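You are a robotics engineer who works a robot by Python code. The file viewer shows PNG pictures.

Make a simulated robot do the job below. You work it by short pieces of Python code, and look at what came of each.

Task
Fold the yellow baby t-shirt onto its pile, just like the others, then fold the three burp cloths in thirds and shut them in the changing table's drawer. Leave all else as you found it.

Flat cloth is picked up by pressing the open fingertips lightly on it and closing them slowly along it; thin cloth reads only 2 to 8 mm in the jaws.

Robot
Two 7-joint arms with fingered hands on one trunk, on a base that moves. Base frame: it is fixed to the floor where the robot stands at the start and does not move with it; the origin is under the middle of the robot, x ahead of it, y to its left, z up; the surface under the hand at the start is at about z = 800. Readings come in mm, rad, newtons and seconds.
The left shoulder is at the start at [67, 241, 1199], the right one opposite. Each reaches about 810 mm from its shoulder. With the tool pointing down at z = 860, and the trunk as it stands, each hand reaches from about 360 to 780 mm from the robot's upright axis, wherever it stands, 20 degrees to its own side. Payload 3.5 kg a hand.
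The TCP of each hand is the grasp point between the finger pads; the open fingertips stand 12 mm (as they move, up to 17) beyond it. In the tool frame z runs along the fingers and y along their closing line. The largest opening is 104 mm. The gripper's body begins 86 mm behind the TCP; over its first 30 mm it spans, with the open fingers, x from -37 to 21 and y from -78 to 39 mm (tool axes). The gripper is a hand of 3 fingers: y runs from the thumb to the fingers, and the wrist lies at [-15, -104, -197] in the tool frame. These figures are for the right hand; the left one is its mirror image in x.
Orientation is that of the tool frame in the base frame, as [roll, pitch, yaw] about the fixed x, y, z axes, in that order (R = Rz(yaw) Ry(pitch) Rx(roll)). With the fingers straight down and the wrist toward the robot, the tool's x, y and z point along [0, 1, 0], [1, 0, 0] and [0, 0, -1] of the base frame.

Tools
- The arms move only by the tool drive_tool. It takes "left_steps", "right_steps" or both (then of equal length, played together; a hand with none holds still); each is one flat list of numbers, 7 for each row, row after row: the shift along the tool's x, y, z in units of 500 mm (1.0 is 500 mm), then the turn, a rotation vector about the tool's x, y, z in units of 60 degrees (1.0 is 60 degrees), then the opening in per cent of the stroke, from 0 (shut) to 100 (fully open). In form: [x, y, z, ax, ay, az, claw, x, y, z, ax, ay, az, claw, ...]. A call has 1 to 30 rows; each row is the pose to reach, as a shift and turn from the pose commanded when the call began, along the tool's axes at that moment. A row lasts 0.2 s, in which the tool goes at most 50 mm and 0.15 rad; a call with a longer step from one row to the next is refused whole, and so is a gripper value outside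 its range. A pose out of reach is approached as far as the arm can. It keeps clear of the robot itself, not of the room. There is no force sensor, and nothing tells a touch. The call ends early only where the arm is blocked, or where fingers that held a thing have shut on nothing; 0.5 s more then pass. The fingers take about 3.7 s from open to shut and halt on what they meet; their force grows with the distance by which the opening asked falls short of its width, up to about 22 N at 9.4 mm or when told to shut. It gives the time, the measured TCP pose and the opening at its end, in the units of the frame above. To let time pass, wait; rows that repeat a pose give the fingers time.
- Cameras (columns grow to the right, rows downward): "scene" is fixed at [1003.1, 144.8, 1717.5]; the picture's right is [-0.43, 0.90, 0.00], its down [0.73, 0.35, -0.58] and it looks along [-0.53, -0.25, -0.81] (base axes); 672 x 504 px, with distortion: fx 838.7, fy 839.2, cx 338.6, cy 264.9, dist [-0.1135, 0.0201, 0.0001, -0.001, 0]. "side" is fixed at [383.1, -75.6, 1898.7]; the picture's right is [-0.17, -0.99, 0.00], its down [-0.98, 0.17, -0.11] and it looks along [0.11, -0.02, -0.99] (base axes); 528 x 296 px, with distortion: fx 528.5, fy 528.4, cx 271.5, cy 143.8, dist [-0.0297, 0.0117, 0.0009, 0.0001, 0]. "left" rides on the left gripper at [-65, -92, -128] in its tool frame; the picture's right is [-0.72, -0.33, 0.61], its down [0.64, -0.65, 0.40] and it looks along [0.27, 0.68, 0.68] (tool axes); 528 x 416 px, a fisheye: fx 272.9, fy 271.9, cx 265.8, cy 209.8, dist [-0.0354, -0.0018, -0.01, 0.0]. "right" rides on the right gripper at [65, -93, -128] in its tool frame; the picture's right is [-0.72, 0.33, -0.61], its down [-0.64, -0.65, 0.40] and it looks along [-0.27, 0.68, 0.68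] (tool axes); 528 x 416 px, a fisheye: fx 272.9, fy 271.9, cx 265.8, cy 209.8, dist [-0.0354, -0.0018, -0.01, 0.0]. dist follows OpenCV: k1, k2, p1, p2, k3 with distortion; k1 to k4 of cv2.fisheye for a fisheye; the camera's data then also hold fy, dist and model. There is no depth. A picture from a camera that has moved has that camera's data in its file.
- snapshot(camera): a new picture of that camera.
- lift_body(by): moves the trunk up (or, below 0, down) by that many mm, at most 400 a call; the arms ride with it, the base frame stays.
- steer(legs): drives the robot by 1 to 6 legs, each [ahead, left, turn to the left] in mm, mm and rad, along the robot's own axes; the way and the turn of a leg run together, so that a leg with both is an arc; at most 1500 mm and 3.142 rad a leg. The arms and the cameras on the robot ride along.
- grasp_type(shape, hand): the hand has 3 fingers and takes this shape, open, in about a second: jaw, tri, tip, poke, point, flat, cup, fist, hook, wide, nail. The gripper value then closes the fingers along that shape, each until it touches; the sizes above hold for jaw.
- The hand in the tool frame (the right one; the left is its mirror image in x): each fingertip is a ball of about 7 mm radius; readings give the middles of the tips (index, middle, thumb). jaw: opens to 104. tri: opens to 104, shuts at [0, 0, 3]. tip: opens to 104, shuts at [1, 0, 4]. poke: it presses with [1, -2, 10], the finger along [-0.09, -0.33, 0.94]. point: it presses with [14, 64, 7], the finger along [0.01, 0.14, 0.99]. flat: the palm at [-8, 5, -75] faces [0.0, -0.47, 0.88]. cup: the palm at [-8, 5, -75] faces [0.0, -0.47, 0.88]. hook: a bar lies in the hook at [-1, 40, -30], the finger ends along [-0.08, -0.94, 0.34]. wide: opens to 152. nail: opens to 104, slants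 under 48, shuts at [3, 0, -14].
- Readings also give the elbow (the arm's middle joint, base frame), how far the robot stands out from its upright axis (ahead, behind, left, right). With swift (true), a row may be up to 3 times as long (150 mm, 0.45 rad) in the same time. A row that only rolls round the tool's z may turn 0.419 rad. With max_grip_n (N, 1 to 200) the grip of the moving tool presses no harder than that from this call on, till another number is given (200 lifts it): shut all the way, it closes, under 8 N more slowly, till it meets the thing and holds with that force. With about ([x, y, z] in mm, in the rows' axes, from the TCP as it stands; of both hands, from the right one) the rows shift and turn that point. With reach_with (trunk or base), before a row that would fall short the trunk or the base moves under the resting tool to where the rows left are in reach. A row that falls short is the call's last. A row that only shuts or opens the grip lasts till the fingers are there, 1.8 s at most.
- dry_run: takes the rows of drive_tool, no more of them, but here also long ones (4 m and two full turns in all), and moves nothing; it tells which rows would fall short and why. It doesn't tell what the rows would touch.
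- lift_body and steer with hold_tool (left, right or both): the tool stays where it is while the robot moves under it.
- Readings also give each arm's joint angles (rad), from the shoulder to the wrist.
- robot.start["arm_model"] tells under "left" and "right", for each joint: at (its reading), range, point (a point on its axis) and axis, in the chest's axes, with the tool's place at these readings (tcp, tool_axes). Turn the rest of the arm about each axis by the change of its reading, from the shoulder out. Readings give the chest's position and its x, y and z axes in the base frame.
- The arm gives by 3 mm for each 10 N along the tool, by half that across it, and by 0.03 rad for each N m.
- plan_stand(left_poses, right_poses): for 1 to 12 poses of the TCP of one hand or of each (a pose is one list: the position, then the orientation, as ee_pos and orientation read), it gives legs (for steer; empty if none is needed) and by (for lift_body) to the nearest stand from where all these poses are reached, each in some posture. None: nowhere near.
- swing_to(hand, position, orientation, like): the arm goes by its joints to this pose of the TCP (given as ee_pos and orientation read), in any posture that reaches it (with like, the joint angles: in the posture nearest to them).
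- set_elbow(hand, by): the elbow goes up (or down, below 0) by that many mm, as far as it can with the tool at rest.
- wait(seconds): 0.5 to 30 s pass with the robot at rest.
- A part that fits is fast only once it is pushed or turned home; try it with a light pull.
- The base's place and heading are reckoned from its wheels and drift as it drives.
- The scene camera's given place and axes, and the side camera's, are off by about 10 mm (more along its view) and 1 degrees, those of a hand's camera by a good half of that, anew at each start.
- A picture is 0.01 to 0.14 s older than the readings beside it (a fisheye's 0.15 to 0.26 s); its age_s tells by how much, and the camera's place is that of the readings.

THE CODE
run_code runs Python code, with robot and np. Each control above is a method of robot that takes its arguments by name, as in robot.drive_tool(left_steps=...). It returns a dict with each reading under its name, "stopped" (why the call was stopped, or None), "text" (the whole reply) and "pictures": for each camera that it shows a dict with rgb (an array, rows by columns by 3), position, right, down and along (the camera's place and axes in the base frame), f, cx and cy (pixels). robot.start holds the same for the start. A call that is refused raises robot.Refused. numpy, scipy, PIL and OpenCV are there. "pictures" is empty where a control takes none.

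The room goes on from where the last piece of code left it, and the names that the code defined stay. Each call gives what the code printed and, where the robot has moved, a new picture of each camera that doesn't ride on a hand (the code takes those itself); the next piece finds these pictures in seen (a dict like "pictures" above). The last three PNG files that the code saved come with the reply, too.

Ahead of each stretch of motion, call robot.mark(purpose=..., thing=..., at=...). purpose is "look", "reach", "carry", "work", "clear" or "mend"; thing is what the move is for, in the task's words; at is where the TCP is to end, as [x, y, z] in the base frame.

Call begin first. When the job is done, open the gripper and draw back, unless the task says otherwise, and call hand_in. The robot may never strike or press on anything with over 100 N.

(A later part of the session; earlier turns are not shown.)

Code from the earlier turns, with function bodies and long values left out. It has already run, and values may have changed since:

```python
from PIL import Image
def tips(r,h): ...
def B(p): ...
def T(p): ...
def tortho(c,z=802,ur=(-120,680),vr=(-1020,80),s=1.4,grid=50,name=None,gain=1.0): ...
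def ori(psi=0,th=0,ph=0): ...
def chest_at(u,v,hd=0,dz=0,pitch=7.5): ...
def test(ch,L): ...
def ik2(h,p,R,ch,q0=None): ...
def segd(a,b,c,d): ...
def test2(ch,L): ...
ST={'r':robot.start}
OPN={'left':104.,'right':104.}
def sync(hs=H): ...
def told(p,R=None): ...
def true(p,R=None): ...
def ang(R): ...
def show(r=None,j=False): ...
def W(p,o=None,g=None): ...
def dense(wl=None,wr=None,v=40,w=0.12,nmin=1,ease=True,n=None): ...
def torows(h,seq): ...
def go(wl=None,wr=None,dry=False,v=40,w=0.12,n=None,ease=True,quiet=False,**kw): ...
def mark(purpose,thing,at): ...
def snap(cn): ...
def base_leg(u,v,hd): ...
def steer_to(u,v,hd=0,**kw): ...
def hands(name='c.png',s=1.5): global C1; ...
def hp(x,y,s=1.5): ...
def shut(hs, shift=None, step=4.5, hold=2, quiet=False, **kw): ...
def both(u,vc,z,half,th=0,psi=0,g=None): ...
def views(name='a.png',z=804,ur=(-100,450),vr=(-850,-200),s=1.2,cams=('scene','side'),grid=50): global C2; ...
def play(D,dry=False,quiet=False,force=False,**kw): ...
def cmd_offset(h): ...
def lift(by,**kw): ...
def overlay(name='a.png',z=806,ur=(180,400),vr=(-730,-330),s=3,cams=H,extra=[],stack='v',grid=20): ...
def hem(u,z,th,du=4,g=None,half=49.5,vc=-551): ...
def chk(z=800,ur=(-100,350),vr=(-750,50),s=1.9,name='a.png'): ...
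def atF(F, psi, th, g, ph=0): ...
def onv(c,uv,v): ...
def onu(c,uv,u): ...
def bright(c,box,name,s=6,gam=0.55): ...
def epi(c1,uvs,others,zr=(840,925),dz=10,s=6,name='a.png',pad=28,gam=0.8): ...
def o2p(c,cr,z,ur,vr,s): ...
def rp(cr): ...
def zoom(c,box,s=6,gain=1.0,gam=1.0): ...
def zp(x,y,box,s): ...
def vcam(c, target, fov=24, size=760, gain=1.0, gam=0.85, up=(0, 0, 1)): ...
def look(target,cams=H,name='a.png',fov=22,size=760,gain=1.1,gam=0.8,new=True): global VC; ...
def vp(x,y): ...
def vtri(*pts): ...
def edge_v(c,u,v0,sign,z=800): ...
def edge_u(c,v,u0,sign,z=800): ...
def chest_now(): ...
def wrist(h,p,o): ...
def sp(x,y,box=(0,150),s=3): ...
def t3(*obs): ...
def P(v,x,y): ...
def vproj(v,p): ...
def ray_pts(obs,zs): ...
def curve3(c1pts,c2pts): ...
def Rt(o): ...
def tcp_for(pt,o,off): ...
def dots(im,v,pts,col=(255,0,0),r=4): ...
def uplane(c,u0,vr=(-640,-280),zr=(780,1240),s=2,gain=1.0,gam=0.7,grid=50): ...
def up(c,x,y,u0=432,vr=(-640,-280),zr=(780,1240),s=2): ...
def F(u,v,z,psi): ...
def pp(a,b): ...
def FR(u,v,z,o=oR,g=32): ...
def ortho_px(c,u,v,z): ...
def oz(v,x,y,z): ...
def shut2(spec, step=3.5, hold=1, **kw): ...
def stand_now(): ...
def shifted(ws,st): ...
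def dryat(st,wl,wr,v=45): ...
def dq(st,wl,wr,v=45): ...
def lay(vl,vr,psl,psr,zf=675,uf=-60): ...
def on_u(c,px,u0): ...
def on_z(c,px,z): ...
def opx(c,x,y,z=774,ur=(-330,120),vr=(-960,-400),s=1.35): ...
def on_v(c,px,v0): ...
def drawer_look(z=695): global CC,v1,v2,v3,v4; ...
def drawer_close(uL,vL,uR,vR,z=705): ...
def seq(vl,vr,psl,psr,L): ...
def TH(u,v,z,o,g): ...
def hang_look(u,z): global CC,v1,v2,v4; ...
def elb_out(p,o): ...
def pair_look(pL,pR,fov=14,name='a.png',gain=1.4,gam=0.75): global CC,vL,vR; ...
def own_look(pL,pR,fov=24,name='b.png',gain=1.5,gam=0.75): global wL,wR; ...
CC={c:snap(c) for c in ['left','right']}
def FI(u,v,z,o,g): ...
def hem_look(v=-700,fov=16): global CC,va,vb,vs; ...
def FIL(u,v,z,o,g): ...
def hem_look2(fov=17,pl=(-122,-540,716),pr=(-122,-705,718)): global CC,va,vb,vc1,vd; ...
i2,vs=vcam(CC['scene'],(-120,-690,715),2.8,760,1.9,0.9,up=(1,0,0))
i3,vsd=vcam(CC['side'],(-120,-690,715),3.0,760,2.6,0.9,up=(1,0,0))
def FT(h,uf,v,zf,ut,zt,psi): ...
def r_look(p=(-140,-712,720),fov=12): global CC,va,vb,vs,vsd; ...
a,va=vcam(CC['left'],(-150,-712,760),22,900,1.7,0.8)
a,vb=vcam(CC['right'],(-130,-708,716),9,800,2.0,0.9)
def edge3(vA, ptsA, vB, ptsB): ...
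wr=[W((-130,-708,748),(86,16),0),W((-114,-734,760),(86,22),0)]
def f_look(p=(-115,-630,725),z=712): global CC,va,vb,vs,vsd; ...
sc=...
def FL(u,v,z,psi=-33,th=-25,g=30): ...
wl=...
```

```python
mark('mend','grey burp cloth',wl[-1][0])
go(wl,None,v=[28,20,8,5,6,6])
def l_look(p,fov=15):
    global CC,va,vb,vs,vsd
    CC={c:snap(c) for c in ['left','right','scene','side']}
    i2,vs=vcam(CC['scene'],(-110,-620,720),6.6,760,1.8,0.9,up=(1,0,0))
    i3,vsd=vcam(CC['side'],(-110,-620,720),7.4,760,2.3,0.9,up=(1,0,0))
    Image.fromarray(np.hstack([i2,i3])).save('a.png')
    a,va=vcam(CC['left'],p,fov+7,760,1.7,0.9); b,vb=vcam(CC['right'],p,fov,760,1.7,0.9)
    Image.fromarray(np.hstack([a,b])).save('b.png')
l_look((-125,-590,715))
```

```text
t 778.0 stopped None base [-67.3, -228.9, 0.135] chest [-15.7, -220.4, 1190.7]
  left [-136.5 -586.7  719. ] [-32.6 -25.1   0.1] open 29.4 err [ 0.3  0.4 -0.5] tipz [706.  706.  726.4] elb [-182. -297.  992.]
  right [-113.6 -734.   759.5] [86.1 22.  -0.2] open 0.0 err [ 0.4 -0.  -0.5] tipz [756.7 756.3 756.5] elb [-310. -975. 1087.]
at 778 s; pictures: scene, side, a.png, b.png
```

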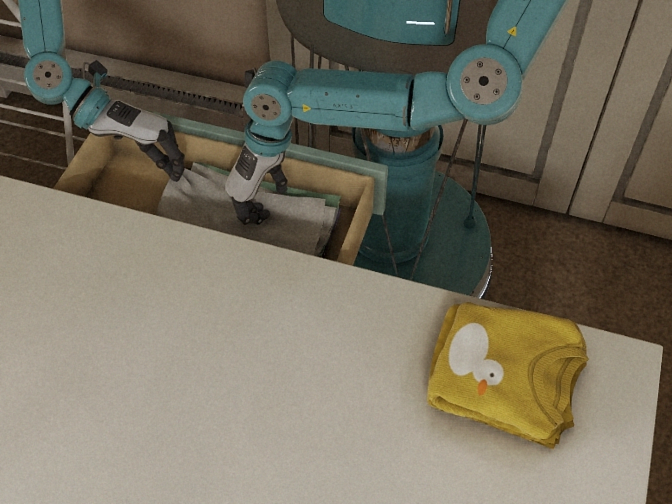

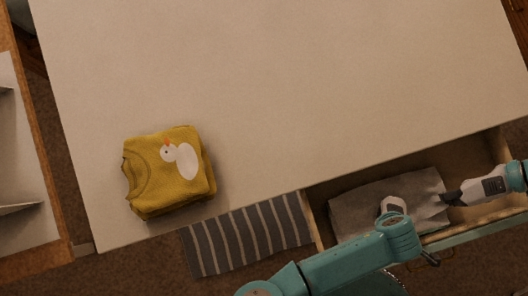

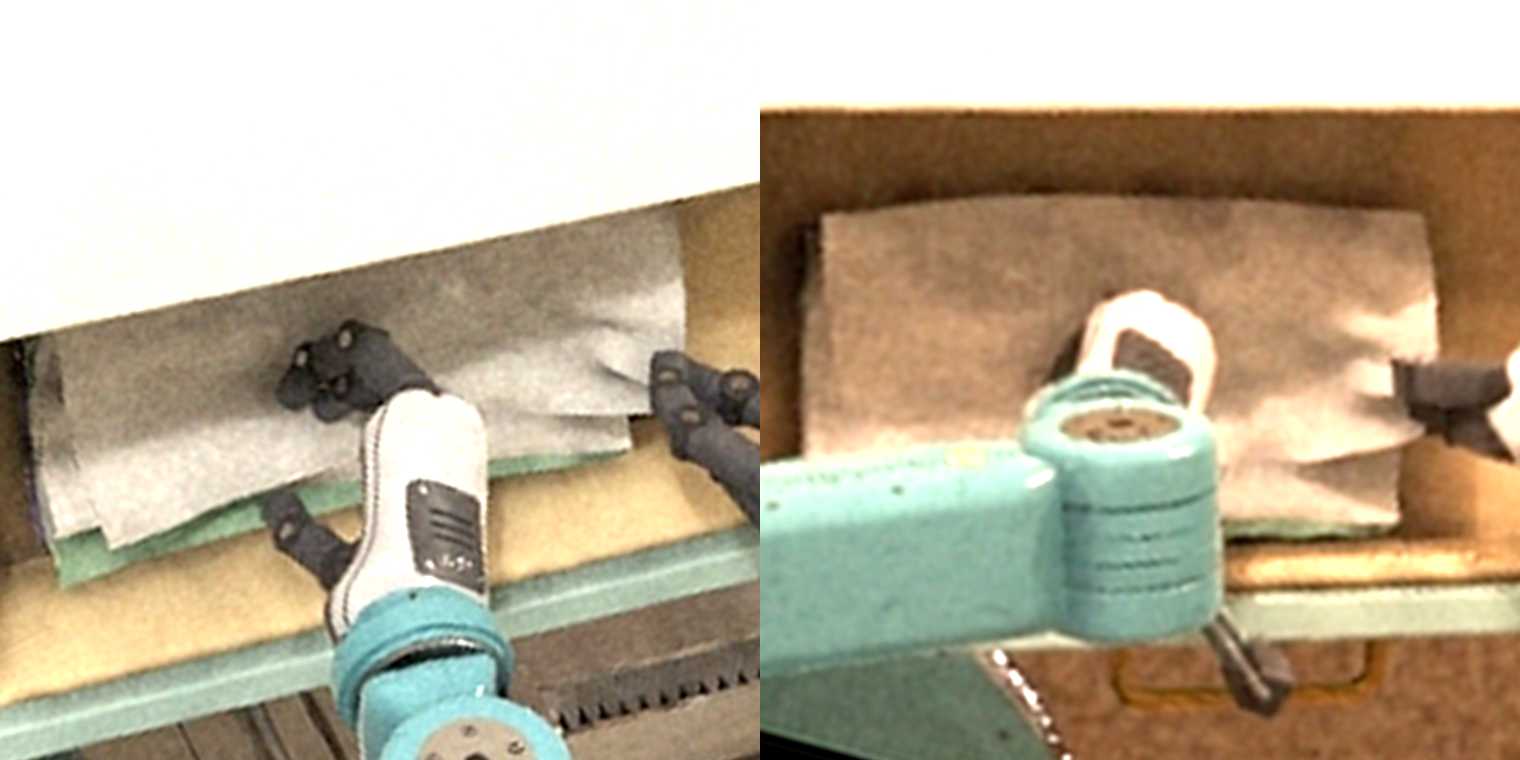

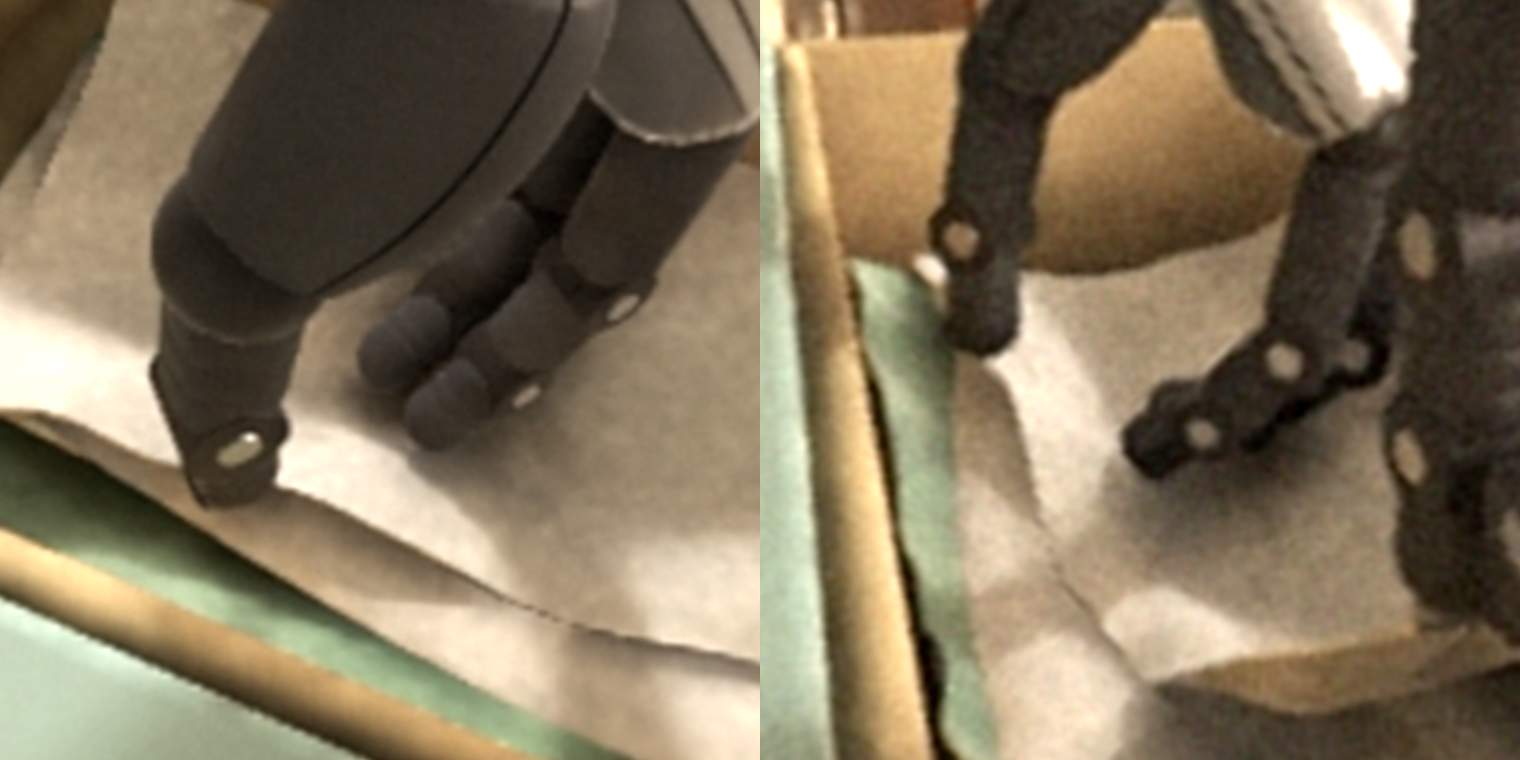

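```python
wr=[W((-128,-736,740),(86,18),0),W((-134,-737,718),(86,16),0)]
print(dq(stand_now(),None,wr))
mark('mend','grey burp cloth',wr[-1][0])
go(None,wr,v=6)
r_look((-135,-725,712),fov=14)
```

```text
OK
t 780.2 stopped None base [-67.3, -228.9, 0.135] chest [-15.7, -220.4, 1190.7]
  left [-136.7 -586.9  718.9] [-32.6 -25.1   0.1] open 29.4 err [ 0.2  0.1 -0.6] tipz [705.9 705.9 726.3] elb [-182. -298.  992.]
  right [-134.3 -736.6  717.4] [86.1 16.  -0. ] open 0.0 err [-0.3  0.4 -0.6] tipz [714.4 713.5 714.6] elb [-311. -971. 1076.]
at 780 s; pictures: scene, side, a.png, b.png
```

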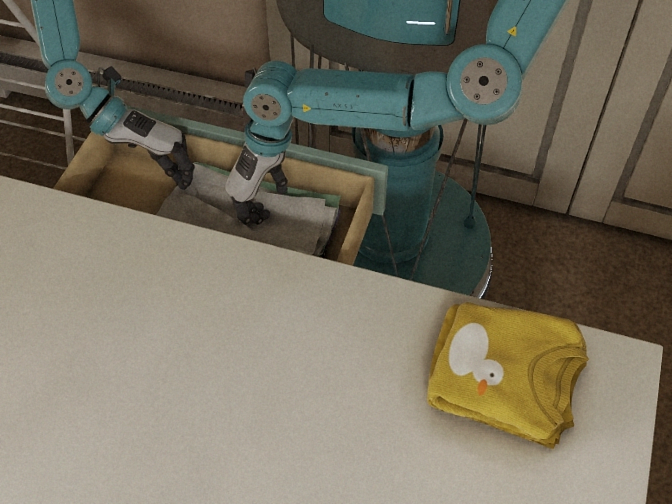

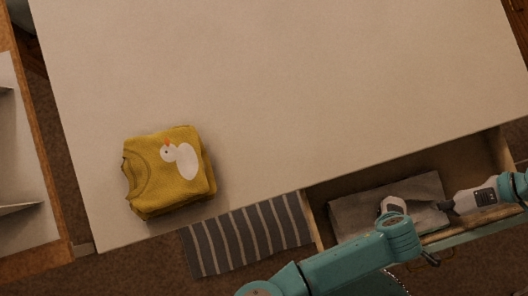

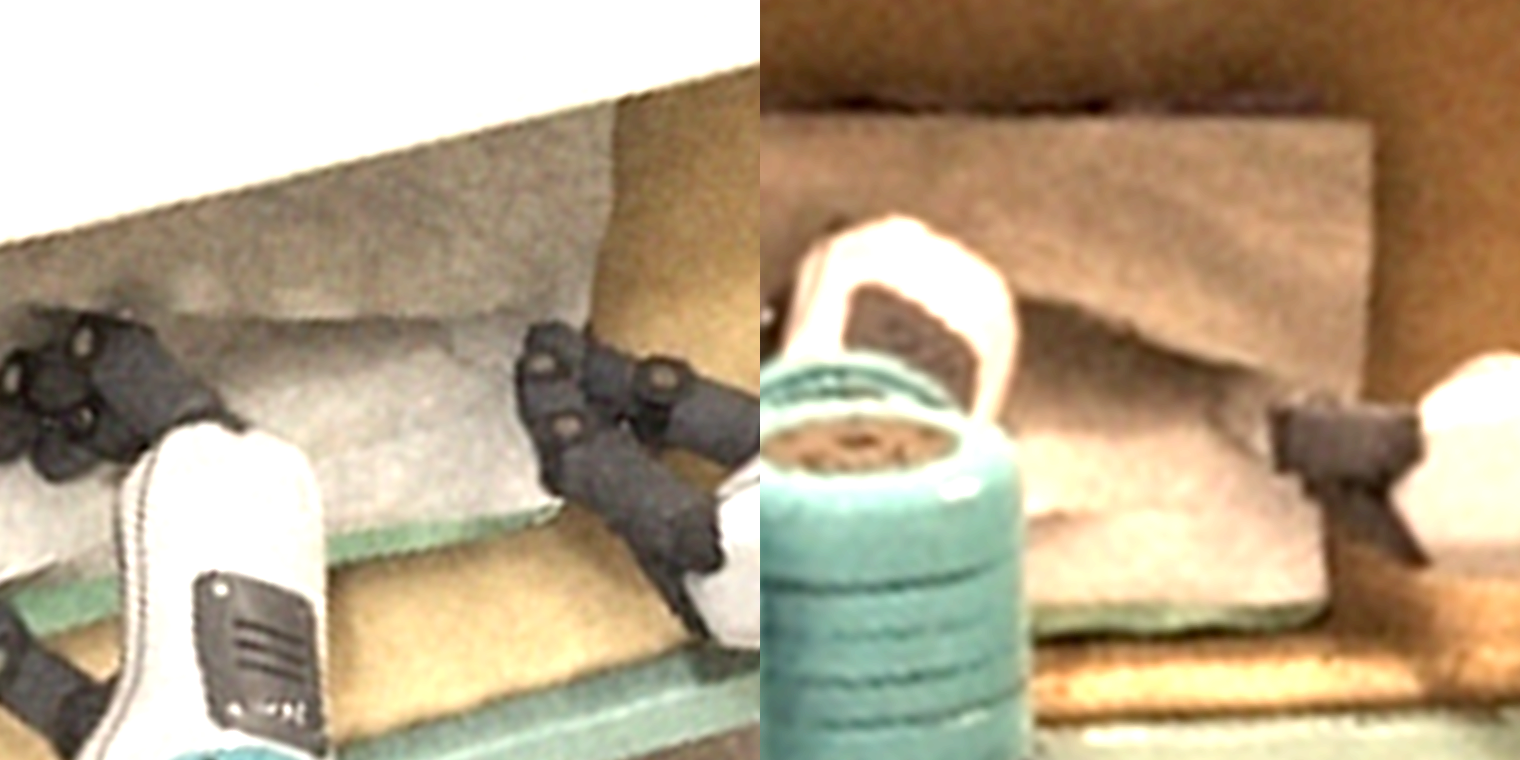

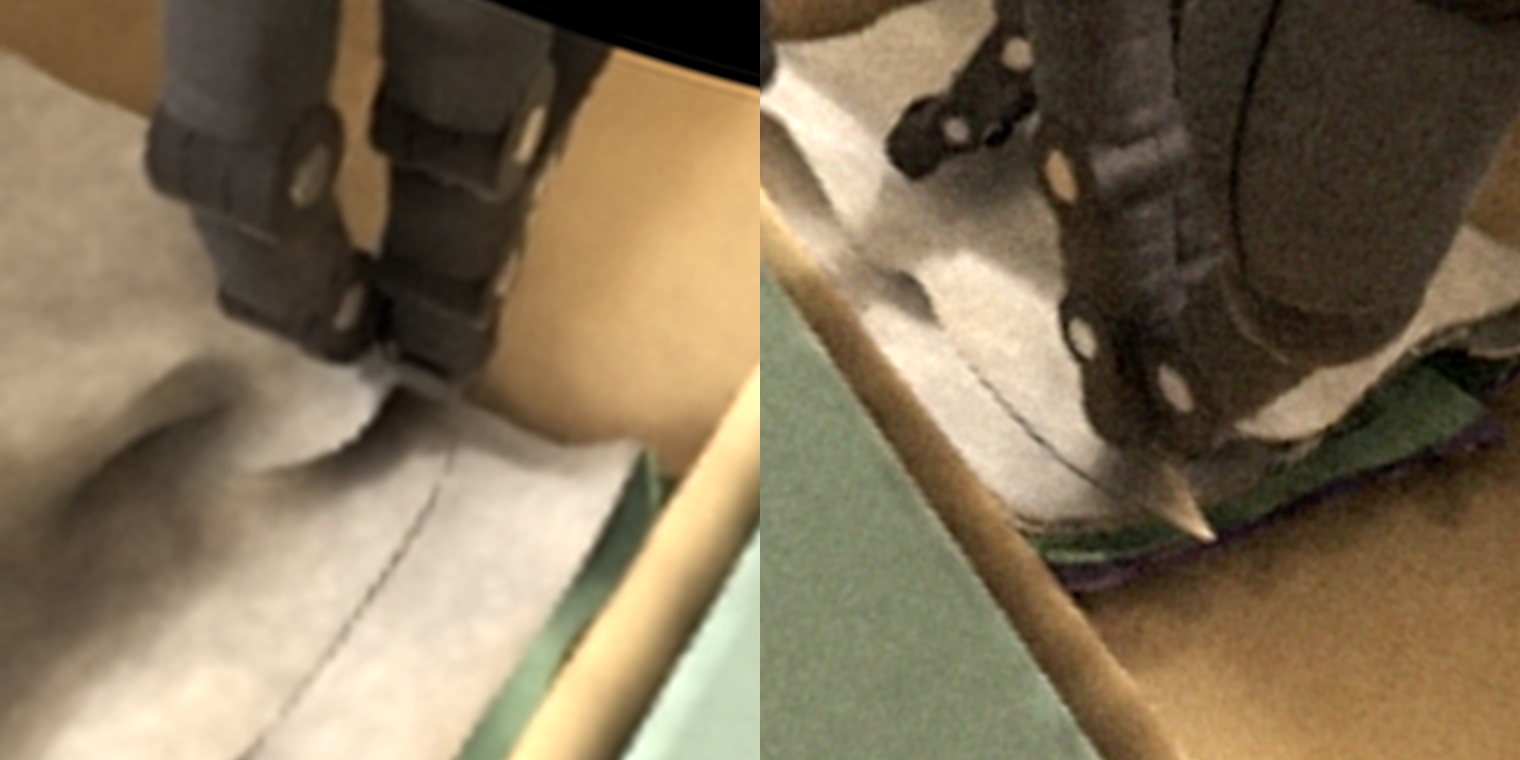

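```python
mark('clear','grey burp cloth',(-133,-742,742))
go(None,[W((-134,-737,717),(86,16),13)],n=1,quiet=True)
go(None,[W((-134,-740,724),(86,15),24),W((-133,-742,742),(86,14),30)],v=[3,6])
r_look((-135,-725,716),fov=14)
```

```text
t 782.6 stopped None base [-67.3, -228.9, 0.135] chest [-15.7, -220.4, 1190.7]
  left [-136.7 -586.9  718.9] [-32.6 -25.1   0.1] open 29.4 err [ 0.2  0.1 -0.6] tipz [705.9 705.9 726.3] elb [-182. -298.  992.]
  right [-132.9 -741.7  741.3] [86.  14.  -0.3] open 29.7 err [ 0.1  0.3 -0.7] tipz [742.5 742.7 732. ] elb [-317. -981. 1095.]
at 783 s; pictures: scene, side, a.png, b.png
```

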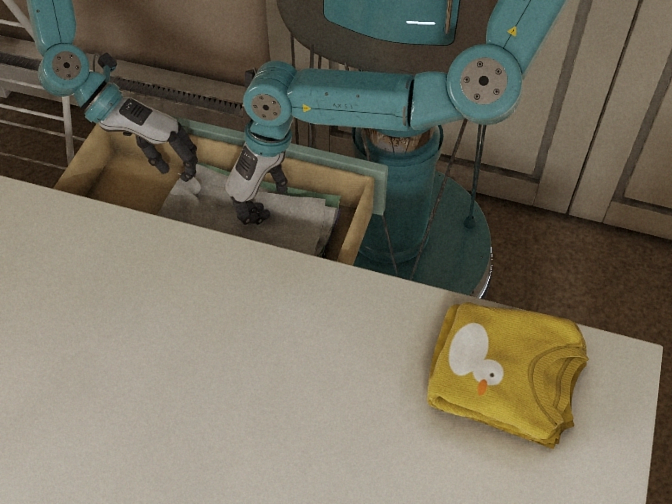

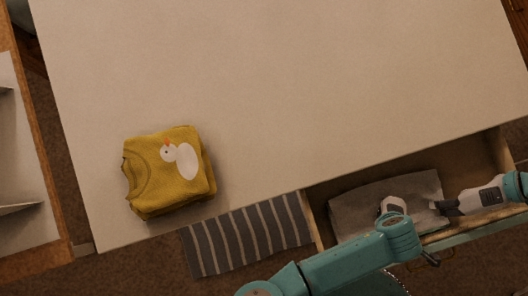

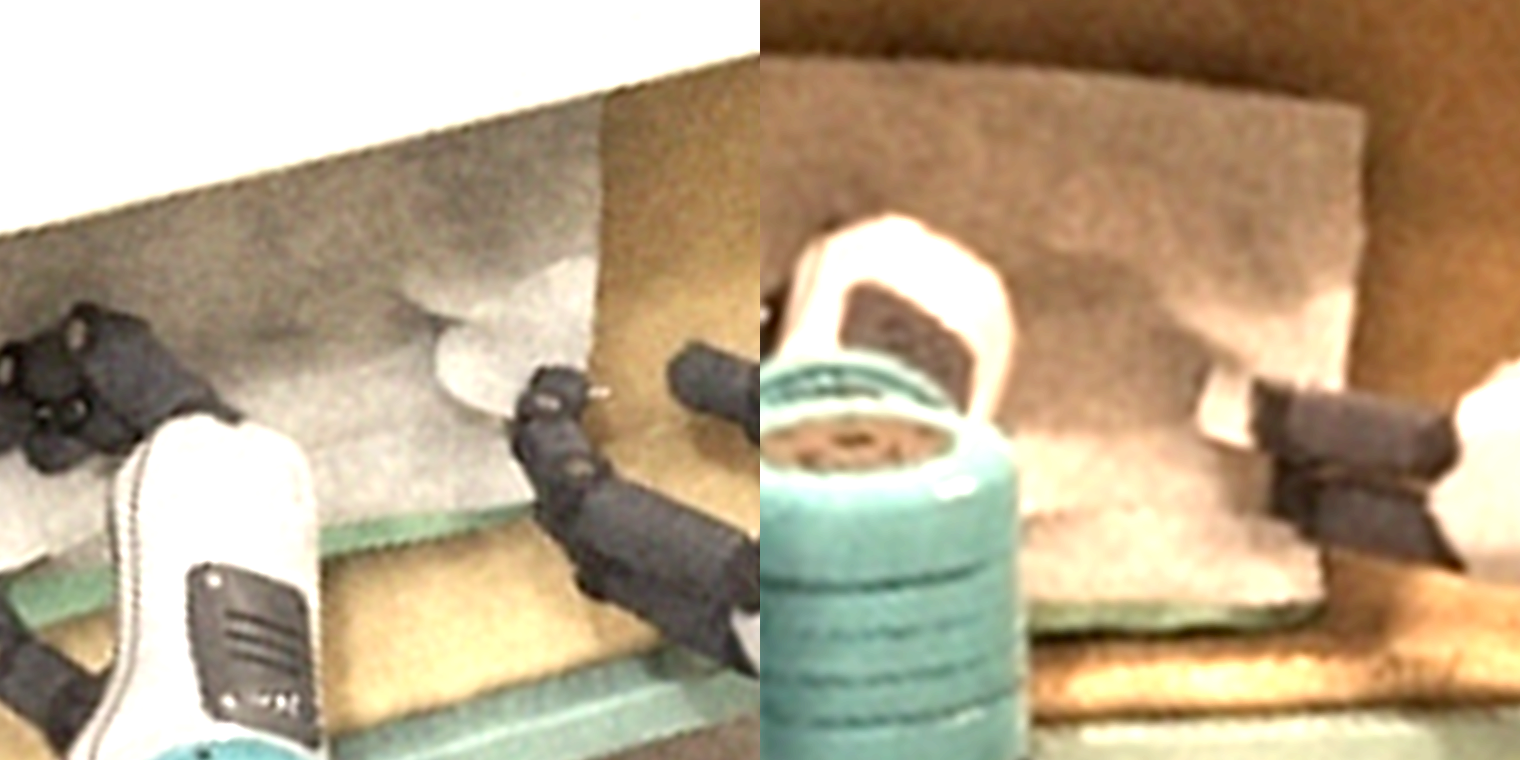

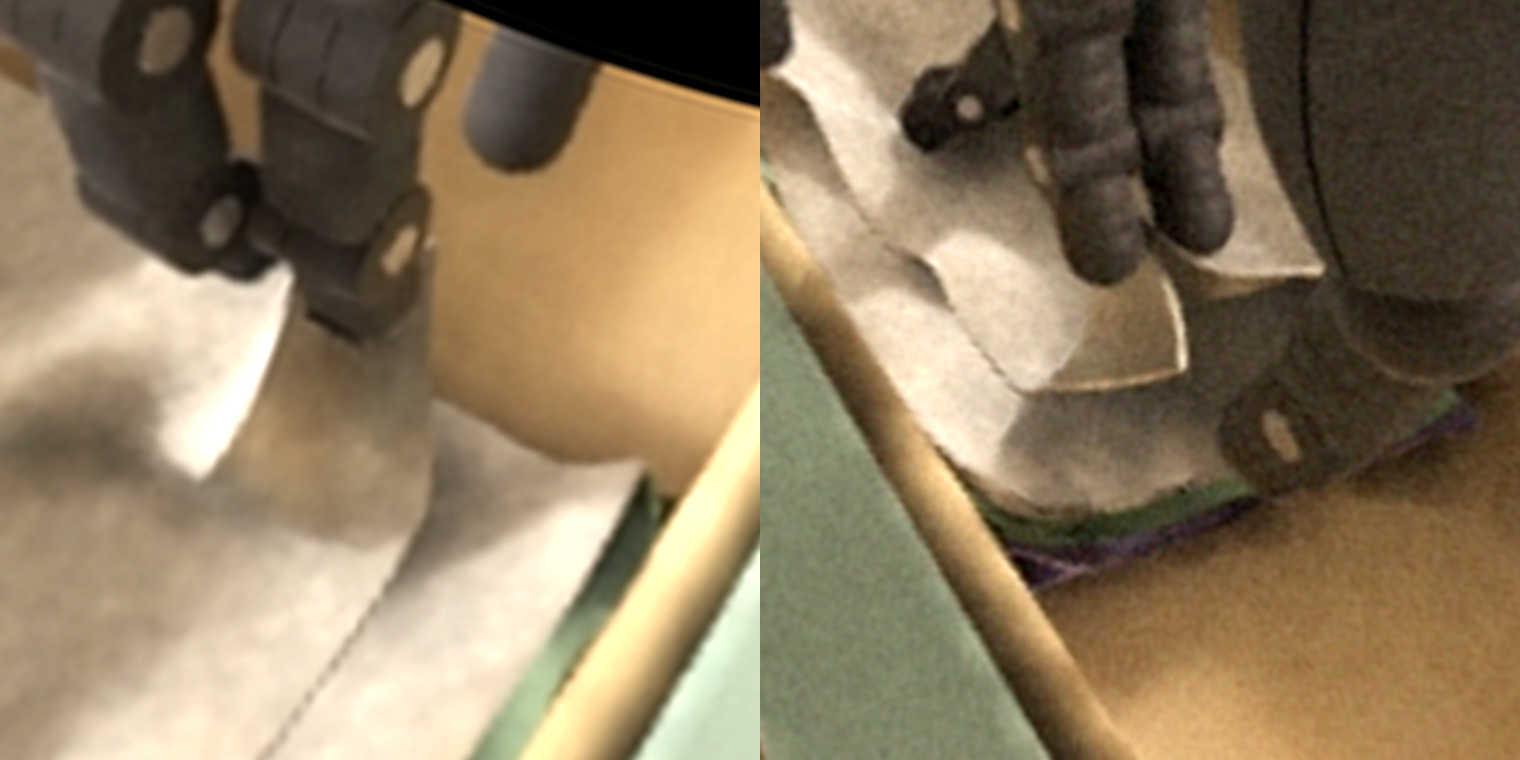

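```python
mark('mend','grey burp cloth',(-133,-742,742))
r=robot.grasp_type(shape='point',hand='right'); ST['r']=r; OPN['right']=100
show()
r_look((-135,-720,720),fov=16)
```

```text
t 784.2 stopped None base [-67.3, -228.9, 0.135] chest [-15.6, -220.5, 1190.7]
  left [-136.7 -586.9  718.9] [-32.6 -25.1   0.1] open 29.4 err [ 0.2  0.1 -0.6] tipz [705.9 705.9 726.3] elb [-182. -298.  992.]
  right [-132.4 -742.1  741.1] [86.  14.  -0.3] open 0.0 err [ 0.6 -0.1 -0.9] tipz [758.  789.7 776.6] elb [-317. -980. 1094.]
at 784 s; pictures: scene, side, a.png, b.png
```

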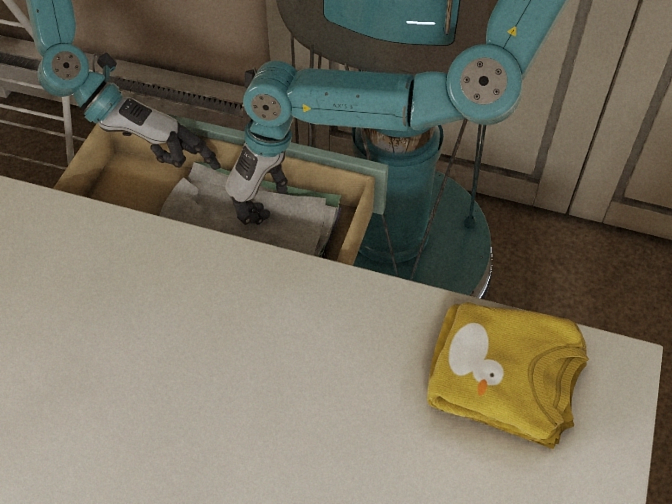

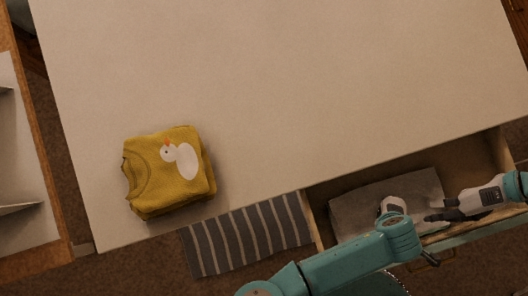

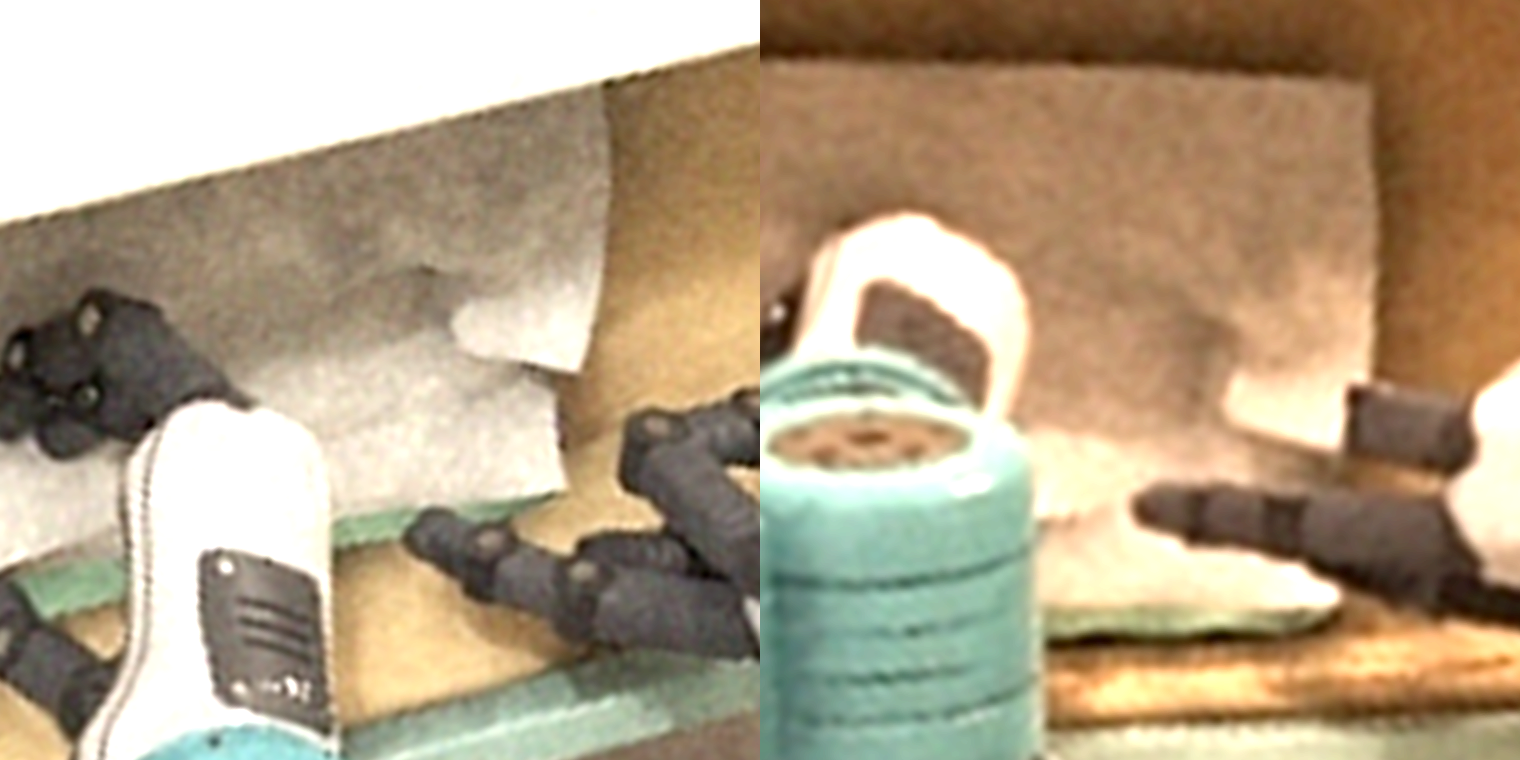

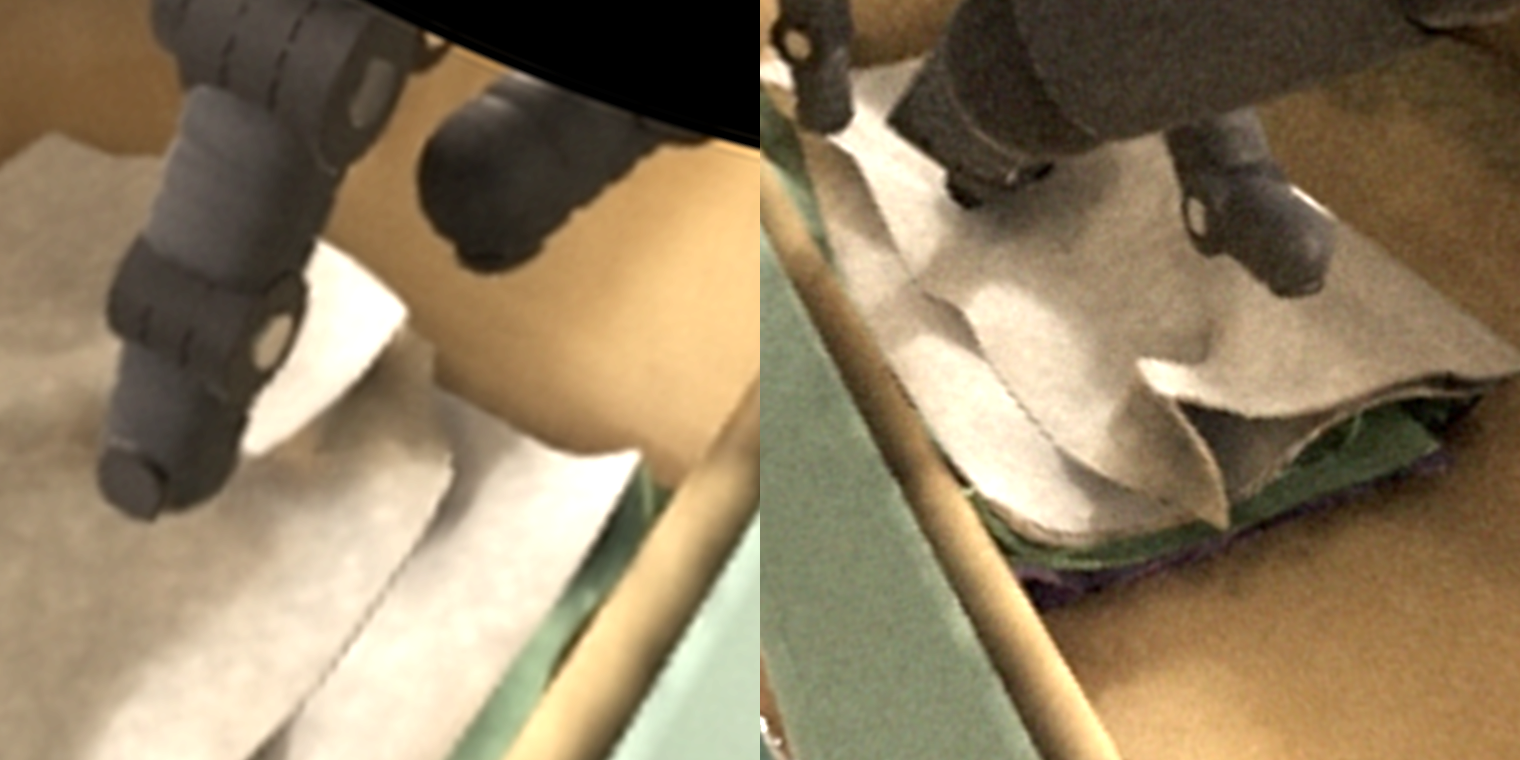

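```python
wl=[FL(-121,-594,735),W((-125,-560,790),(-24,-12),40)]
print(dq(stand_now(),wl,None))
mark('clear','grey burp cloth',wl[-1][0])
go(wl,None,v=[6,16])
f_look((-110,-620,715))
```

```text
OK
t 786.5 stopped None base [-67.3, -228.9, 0.135] chest [-15.7, -220.4, 1190.7]
  left [-124.7 -559.8  789.9] [-24.1 -11.9  -0.2] open 38.4 err [ 0.3  0.2 -0.1] tipz [780.4 779.4 792.6] elb [-168. -241.  997.]
  right [-132.5 -742.   741.1] [86.  14.1 -0.2] open 95.9 err [ 0.5 -0.  -0.9] tipz [757.1 794.9 774. ] elb [-317. -980. 1094.]
at 787 s; pictures: scene, side, a.png, b.png
```

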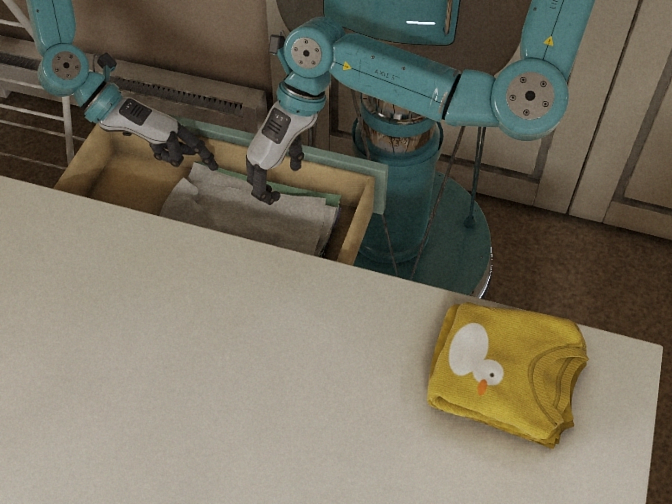

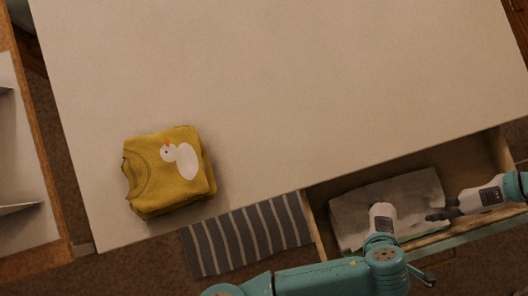

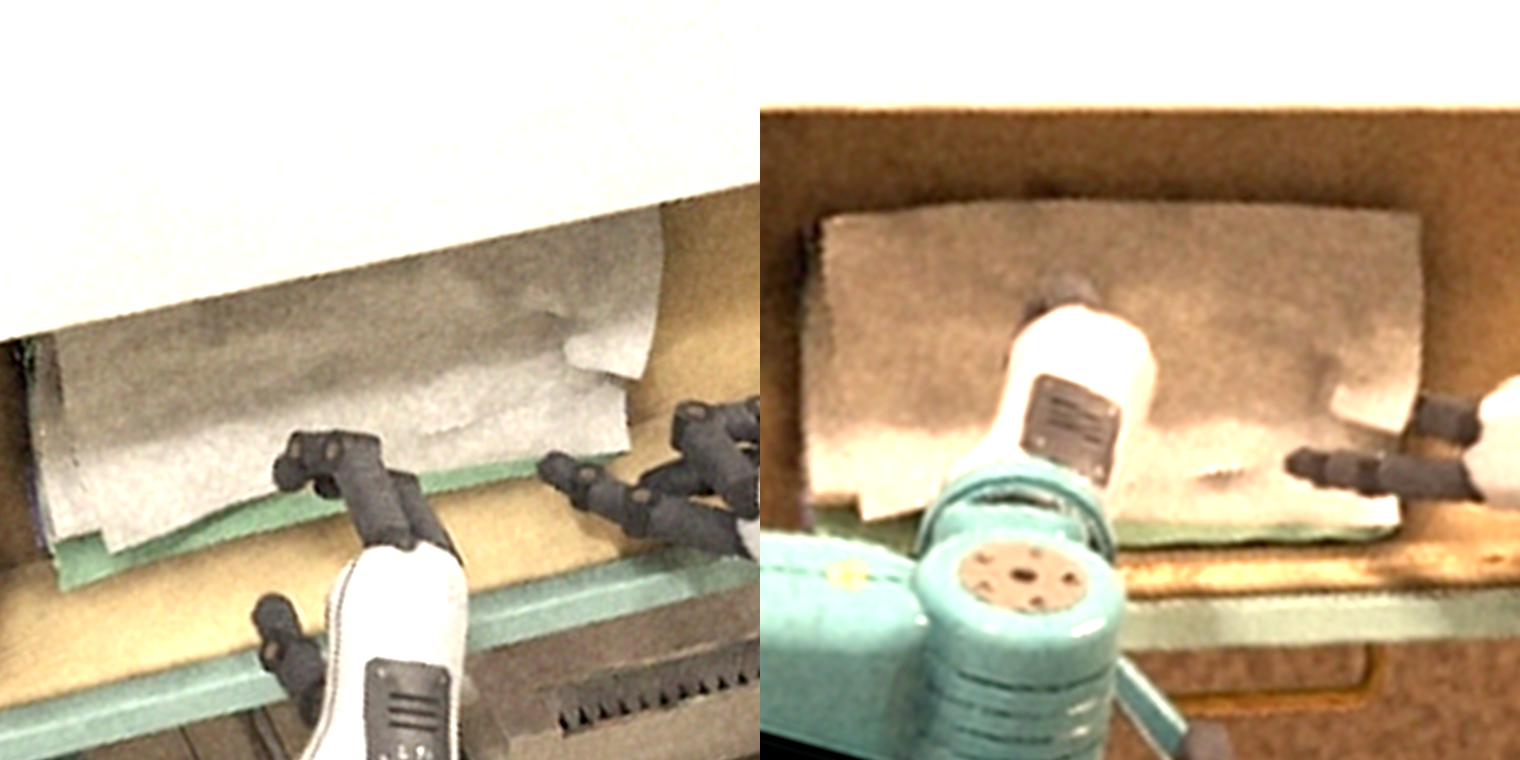

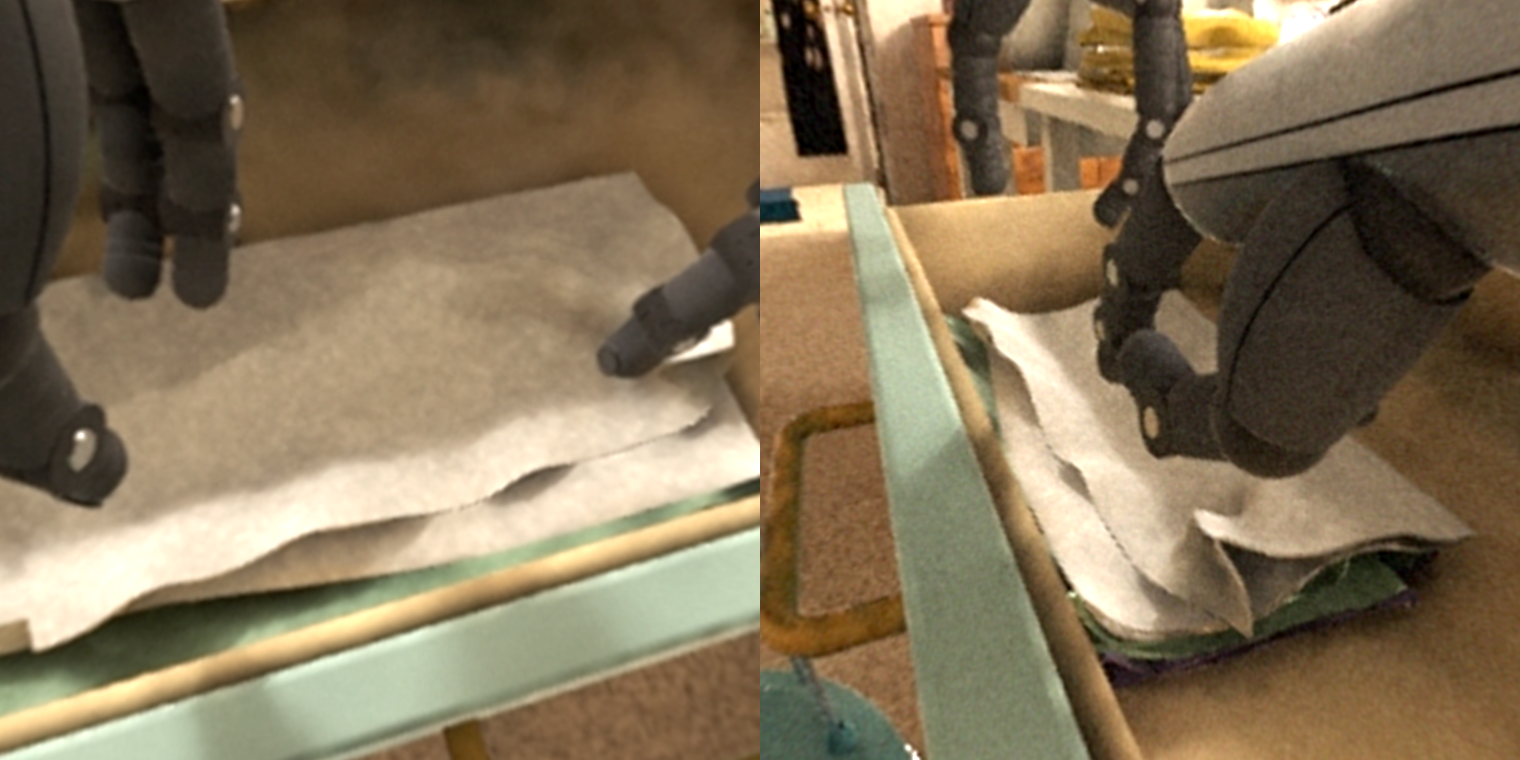

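```python
print('ridge end',t3(P(vb,460,540),P(vs,641,378),P(vsd,640,432)))
print('ridge start',t3(P(vb,436,512),P(vs,567,352),P(vsd,575,405)))
print('corner',t3(P(vb,490,635),P(va,712,410)))
print('far R',t3(P(vb,712,535),P(va,635,173),P(vsd,660,213)))
print('flap L',t3(P(va,33,650),P(vs,112,553),P(vsd,102,522)))
print('nose R',t3(P(vs,630,450),P(vsd,638,523)))
a,vz=vcam(CC['right'],(-110,-738,705),22,1000,2.0,0.8); Image.fromarray(a).save('b.png')
print(np.round(T(true(tips(ST['r'],'right'))),1))
```

```text
ridge end (array([-133.8, -731.6,  723.5]), [[0.2, -0.8], [0.3, 0.6], [0.6, -0.0]])
ridge start (array([-124.3, -705.1,  709.9]), [[1.4, 2.0], [0.2, -0.1], [-0.1, 0.7]])
corner (array([-132.9, -738.5,  687.3]), [[-9.3, -4.6], [-6.1, -4.5]])
far R (array([ -43.7, -743.9,  703.8]), [[1.0, 1.3], [-0.3, 0.5], [-0.0, 0.6]])
flap L (array([-165.3, -506.4,  719.2]), [[0.1, 0.7], [0.6, 0.1], [0.5, -0.5]])
nose R (array([-172.2, -730.6,  721.1]), [[-0.0, 0.0], [-0.0, -0.0]])
[[-142.5 -679.2  757.1]
 [-124.3 -763.5  794.9]
 [-148.5 -717.5  774. ]]
at 787 s; pictures: b.png
```

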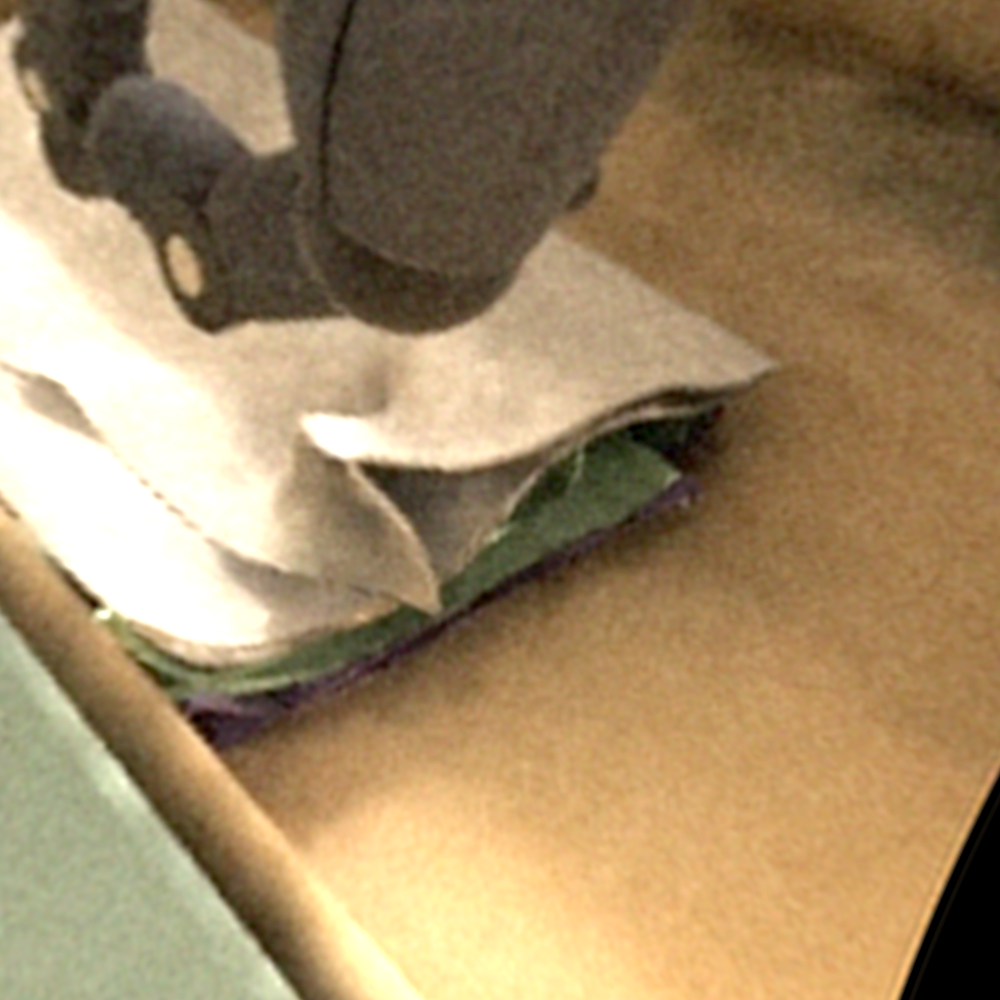

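```python
im=np.hstack([tortho(CC[c],z=720,ur=(-280,-160),vr=(-770,-560),s=4,grid=10,gain=2.0) for c in ('side',)])
Image.fromarray(im).save('a.png')
wr=[W((-134,-738,790),(78,15),100),W((-170,-712,845),(30,22),100)]
wr2=[W((-236,-694,815),(10,25),50),W((-262,-692,760),(10,28),22),W((-240.5,-690,712),(10,28),22)]
wr3=[W((-130,-690,712),(10,35),0),W((-15,-690,712),(10,42),0)]
wl=[W((-100,-500,835),(-20,-4),50),W((-30,-410,880),(-14,8),60)]
print([elb_out(w[0],w[1]) for w in wr+wr2+wr3])
print(dq(stand_now(),wl,wr)); print(dq(stand_now(),None,wr+wr2+wr3))
```

```text
[array([-340., -996., 1130.]), array([ -393., -1007.,  1170.]), array([-405., -988., 1080.]), array([-421., -970., 1042.]), array([-410., -953., 1015.]), array([-363., -941., 1003.]), array([-310., -914.,  989.])]
OK
r rows 10-14/30 joint 4 at its end (1 is at  5.0mm 0.017rad
at 787 s; pictures: scene, side, a.png
```

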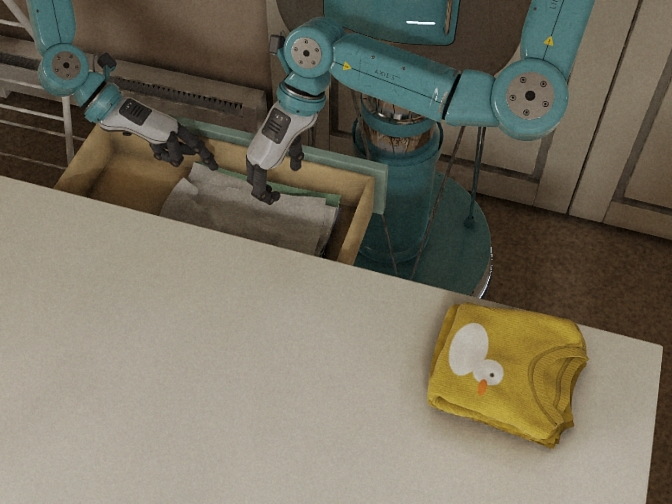

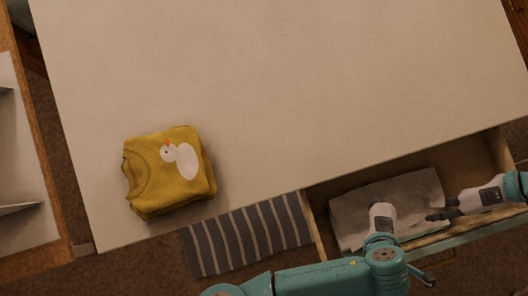

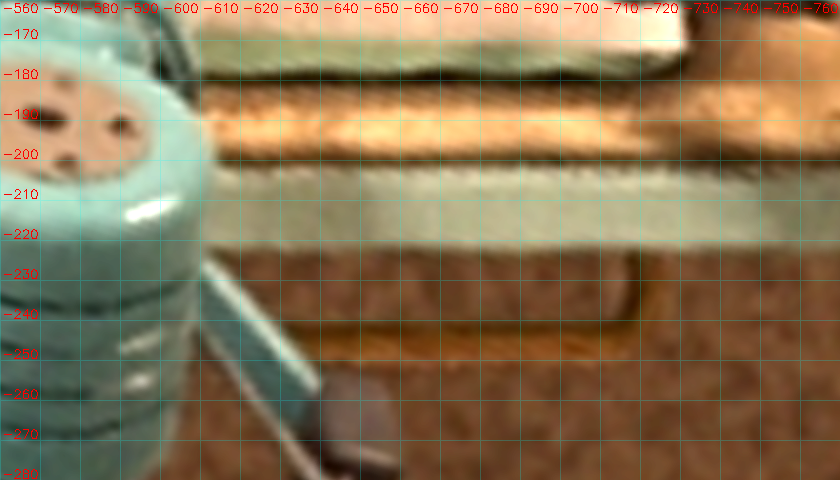

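```python
wr=[W((-130,-728,782),(72,14),100),W((-135,-692,820),(20,16),100)]
wr2=[W((-205,-690,808),(10,22),62),W((-246,-690,790),(10,25),36),W((-260,-690,752),(10,28),23),W((-243,-690,715),(10,28),22)]
wr3=[W((-130,-690,715),(10,35),0),W((-17,-690,715),(10,42),0)]
print([elb_out(w[0],w[1]) for w in wr+wr2+wr3])
print(dq(stand_now(),wl,wr)); print(dq(stand_now(),None,wr+wr2+wr3))
```

```text
[array([-340., -995., 1126.]), array([-354., -994., 1111.]), array([-387., -985., 1075.]), array([-410., -980., 1061.]), array([-420., -966., 1036.]), array([-412., -954., 1016.]), array([-363., -943., 1005.]), array([-311., -916.,  991.])]
OK
OK
at 787 s; pictures: scene, side
```

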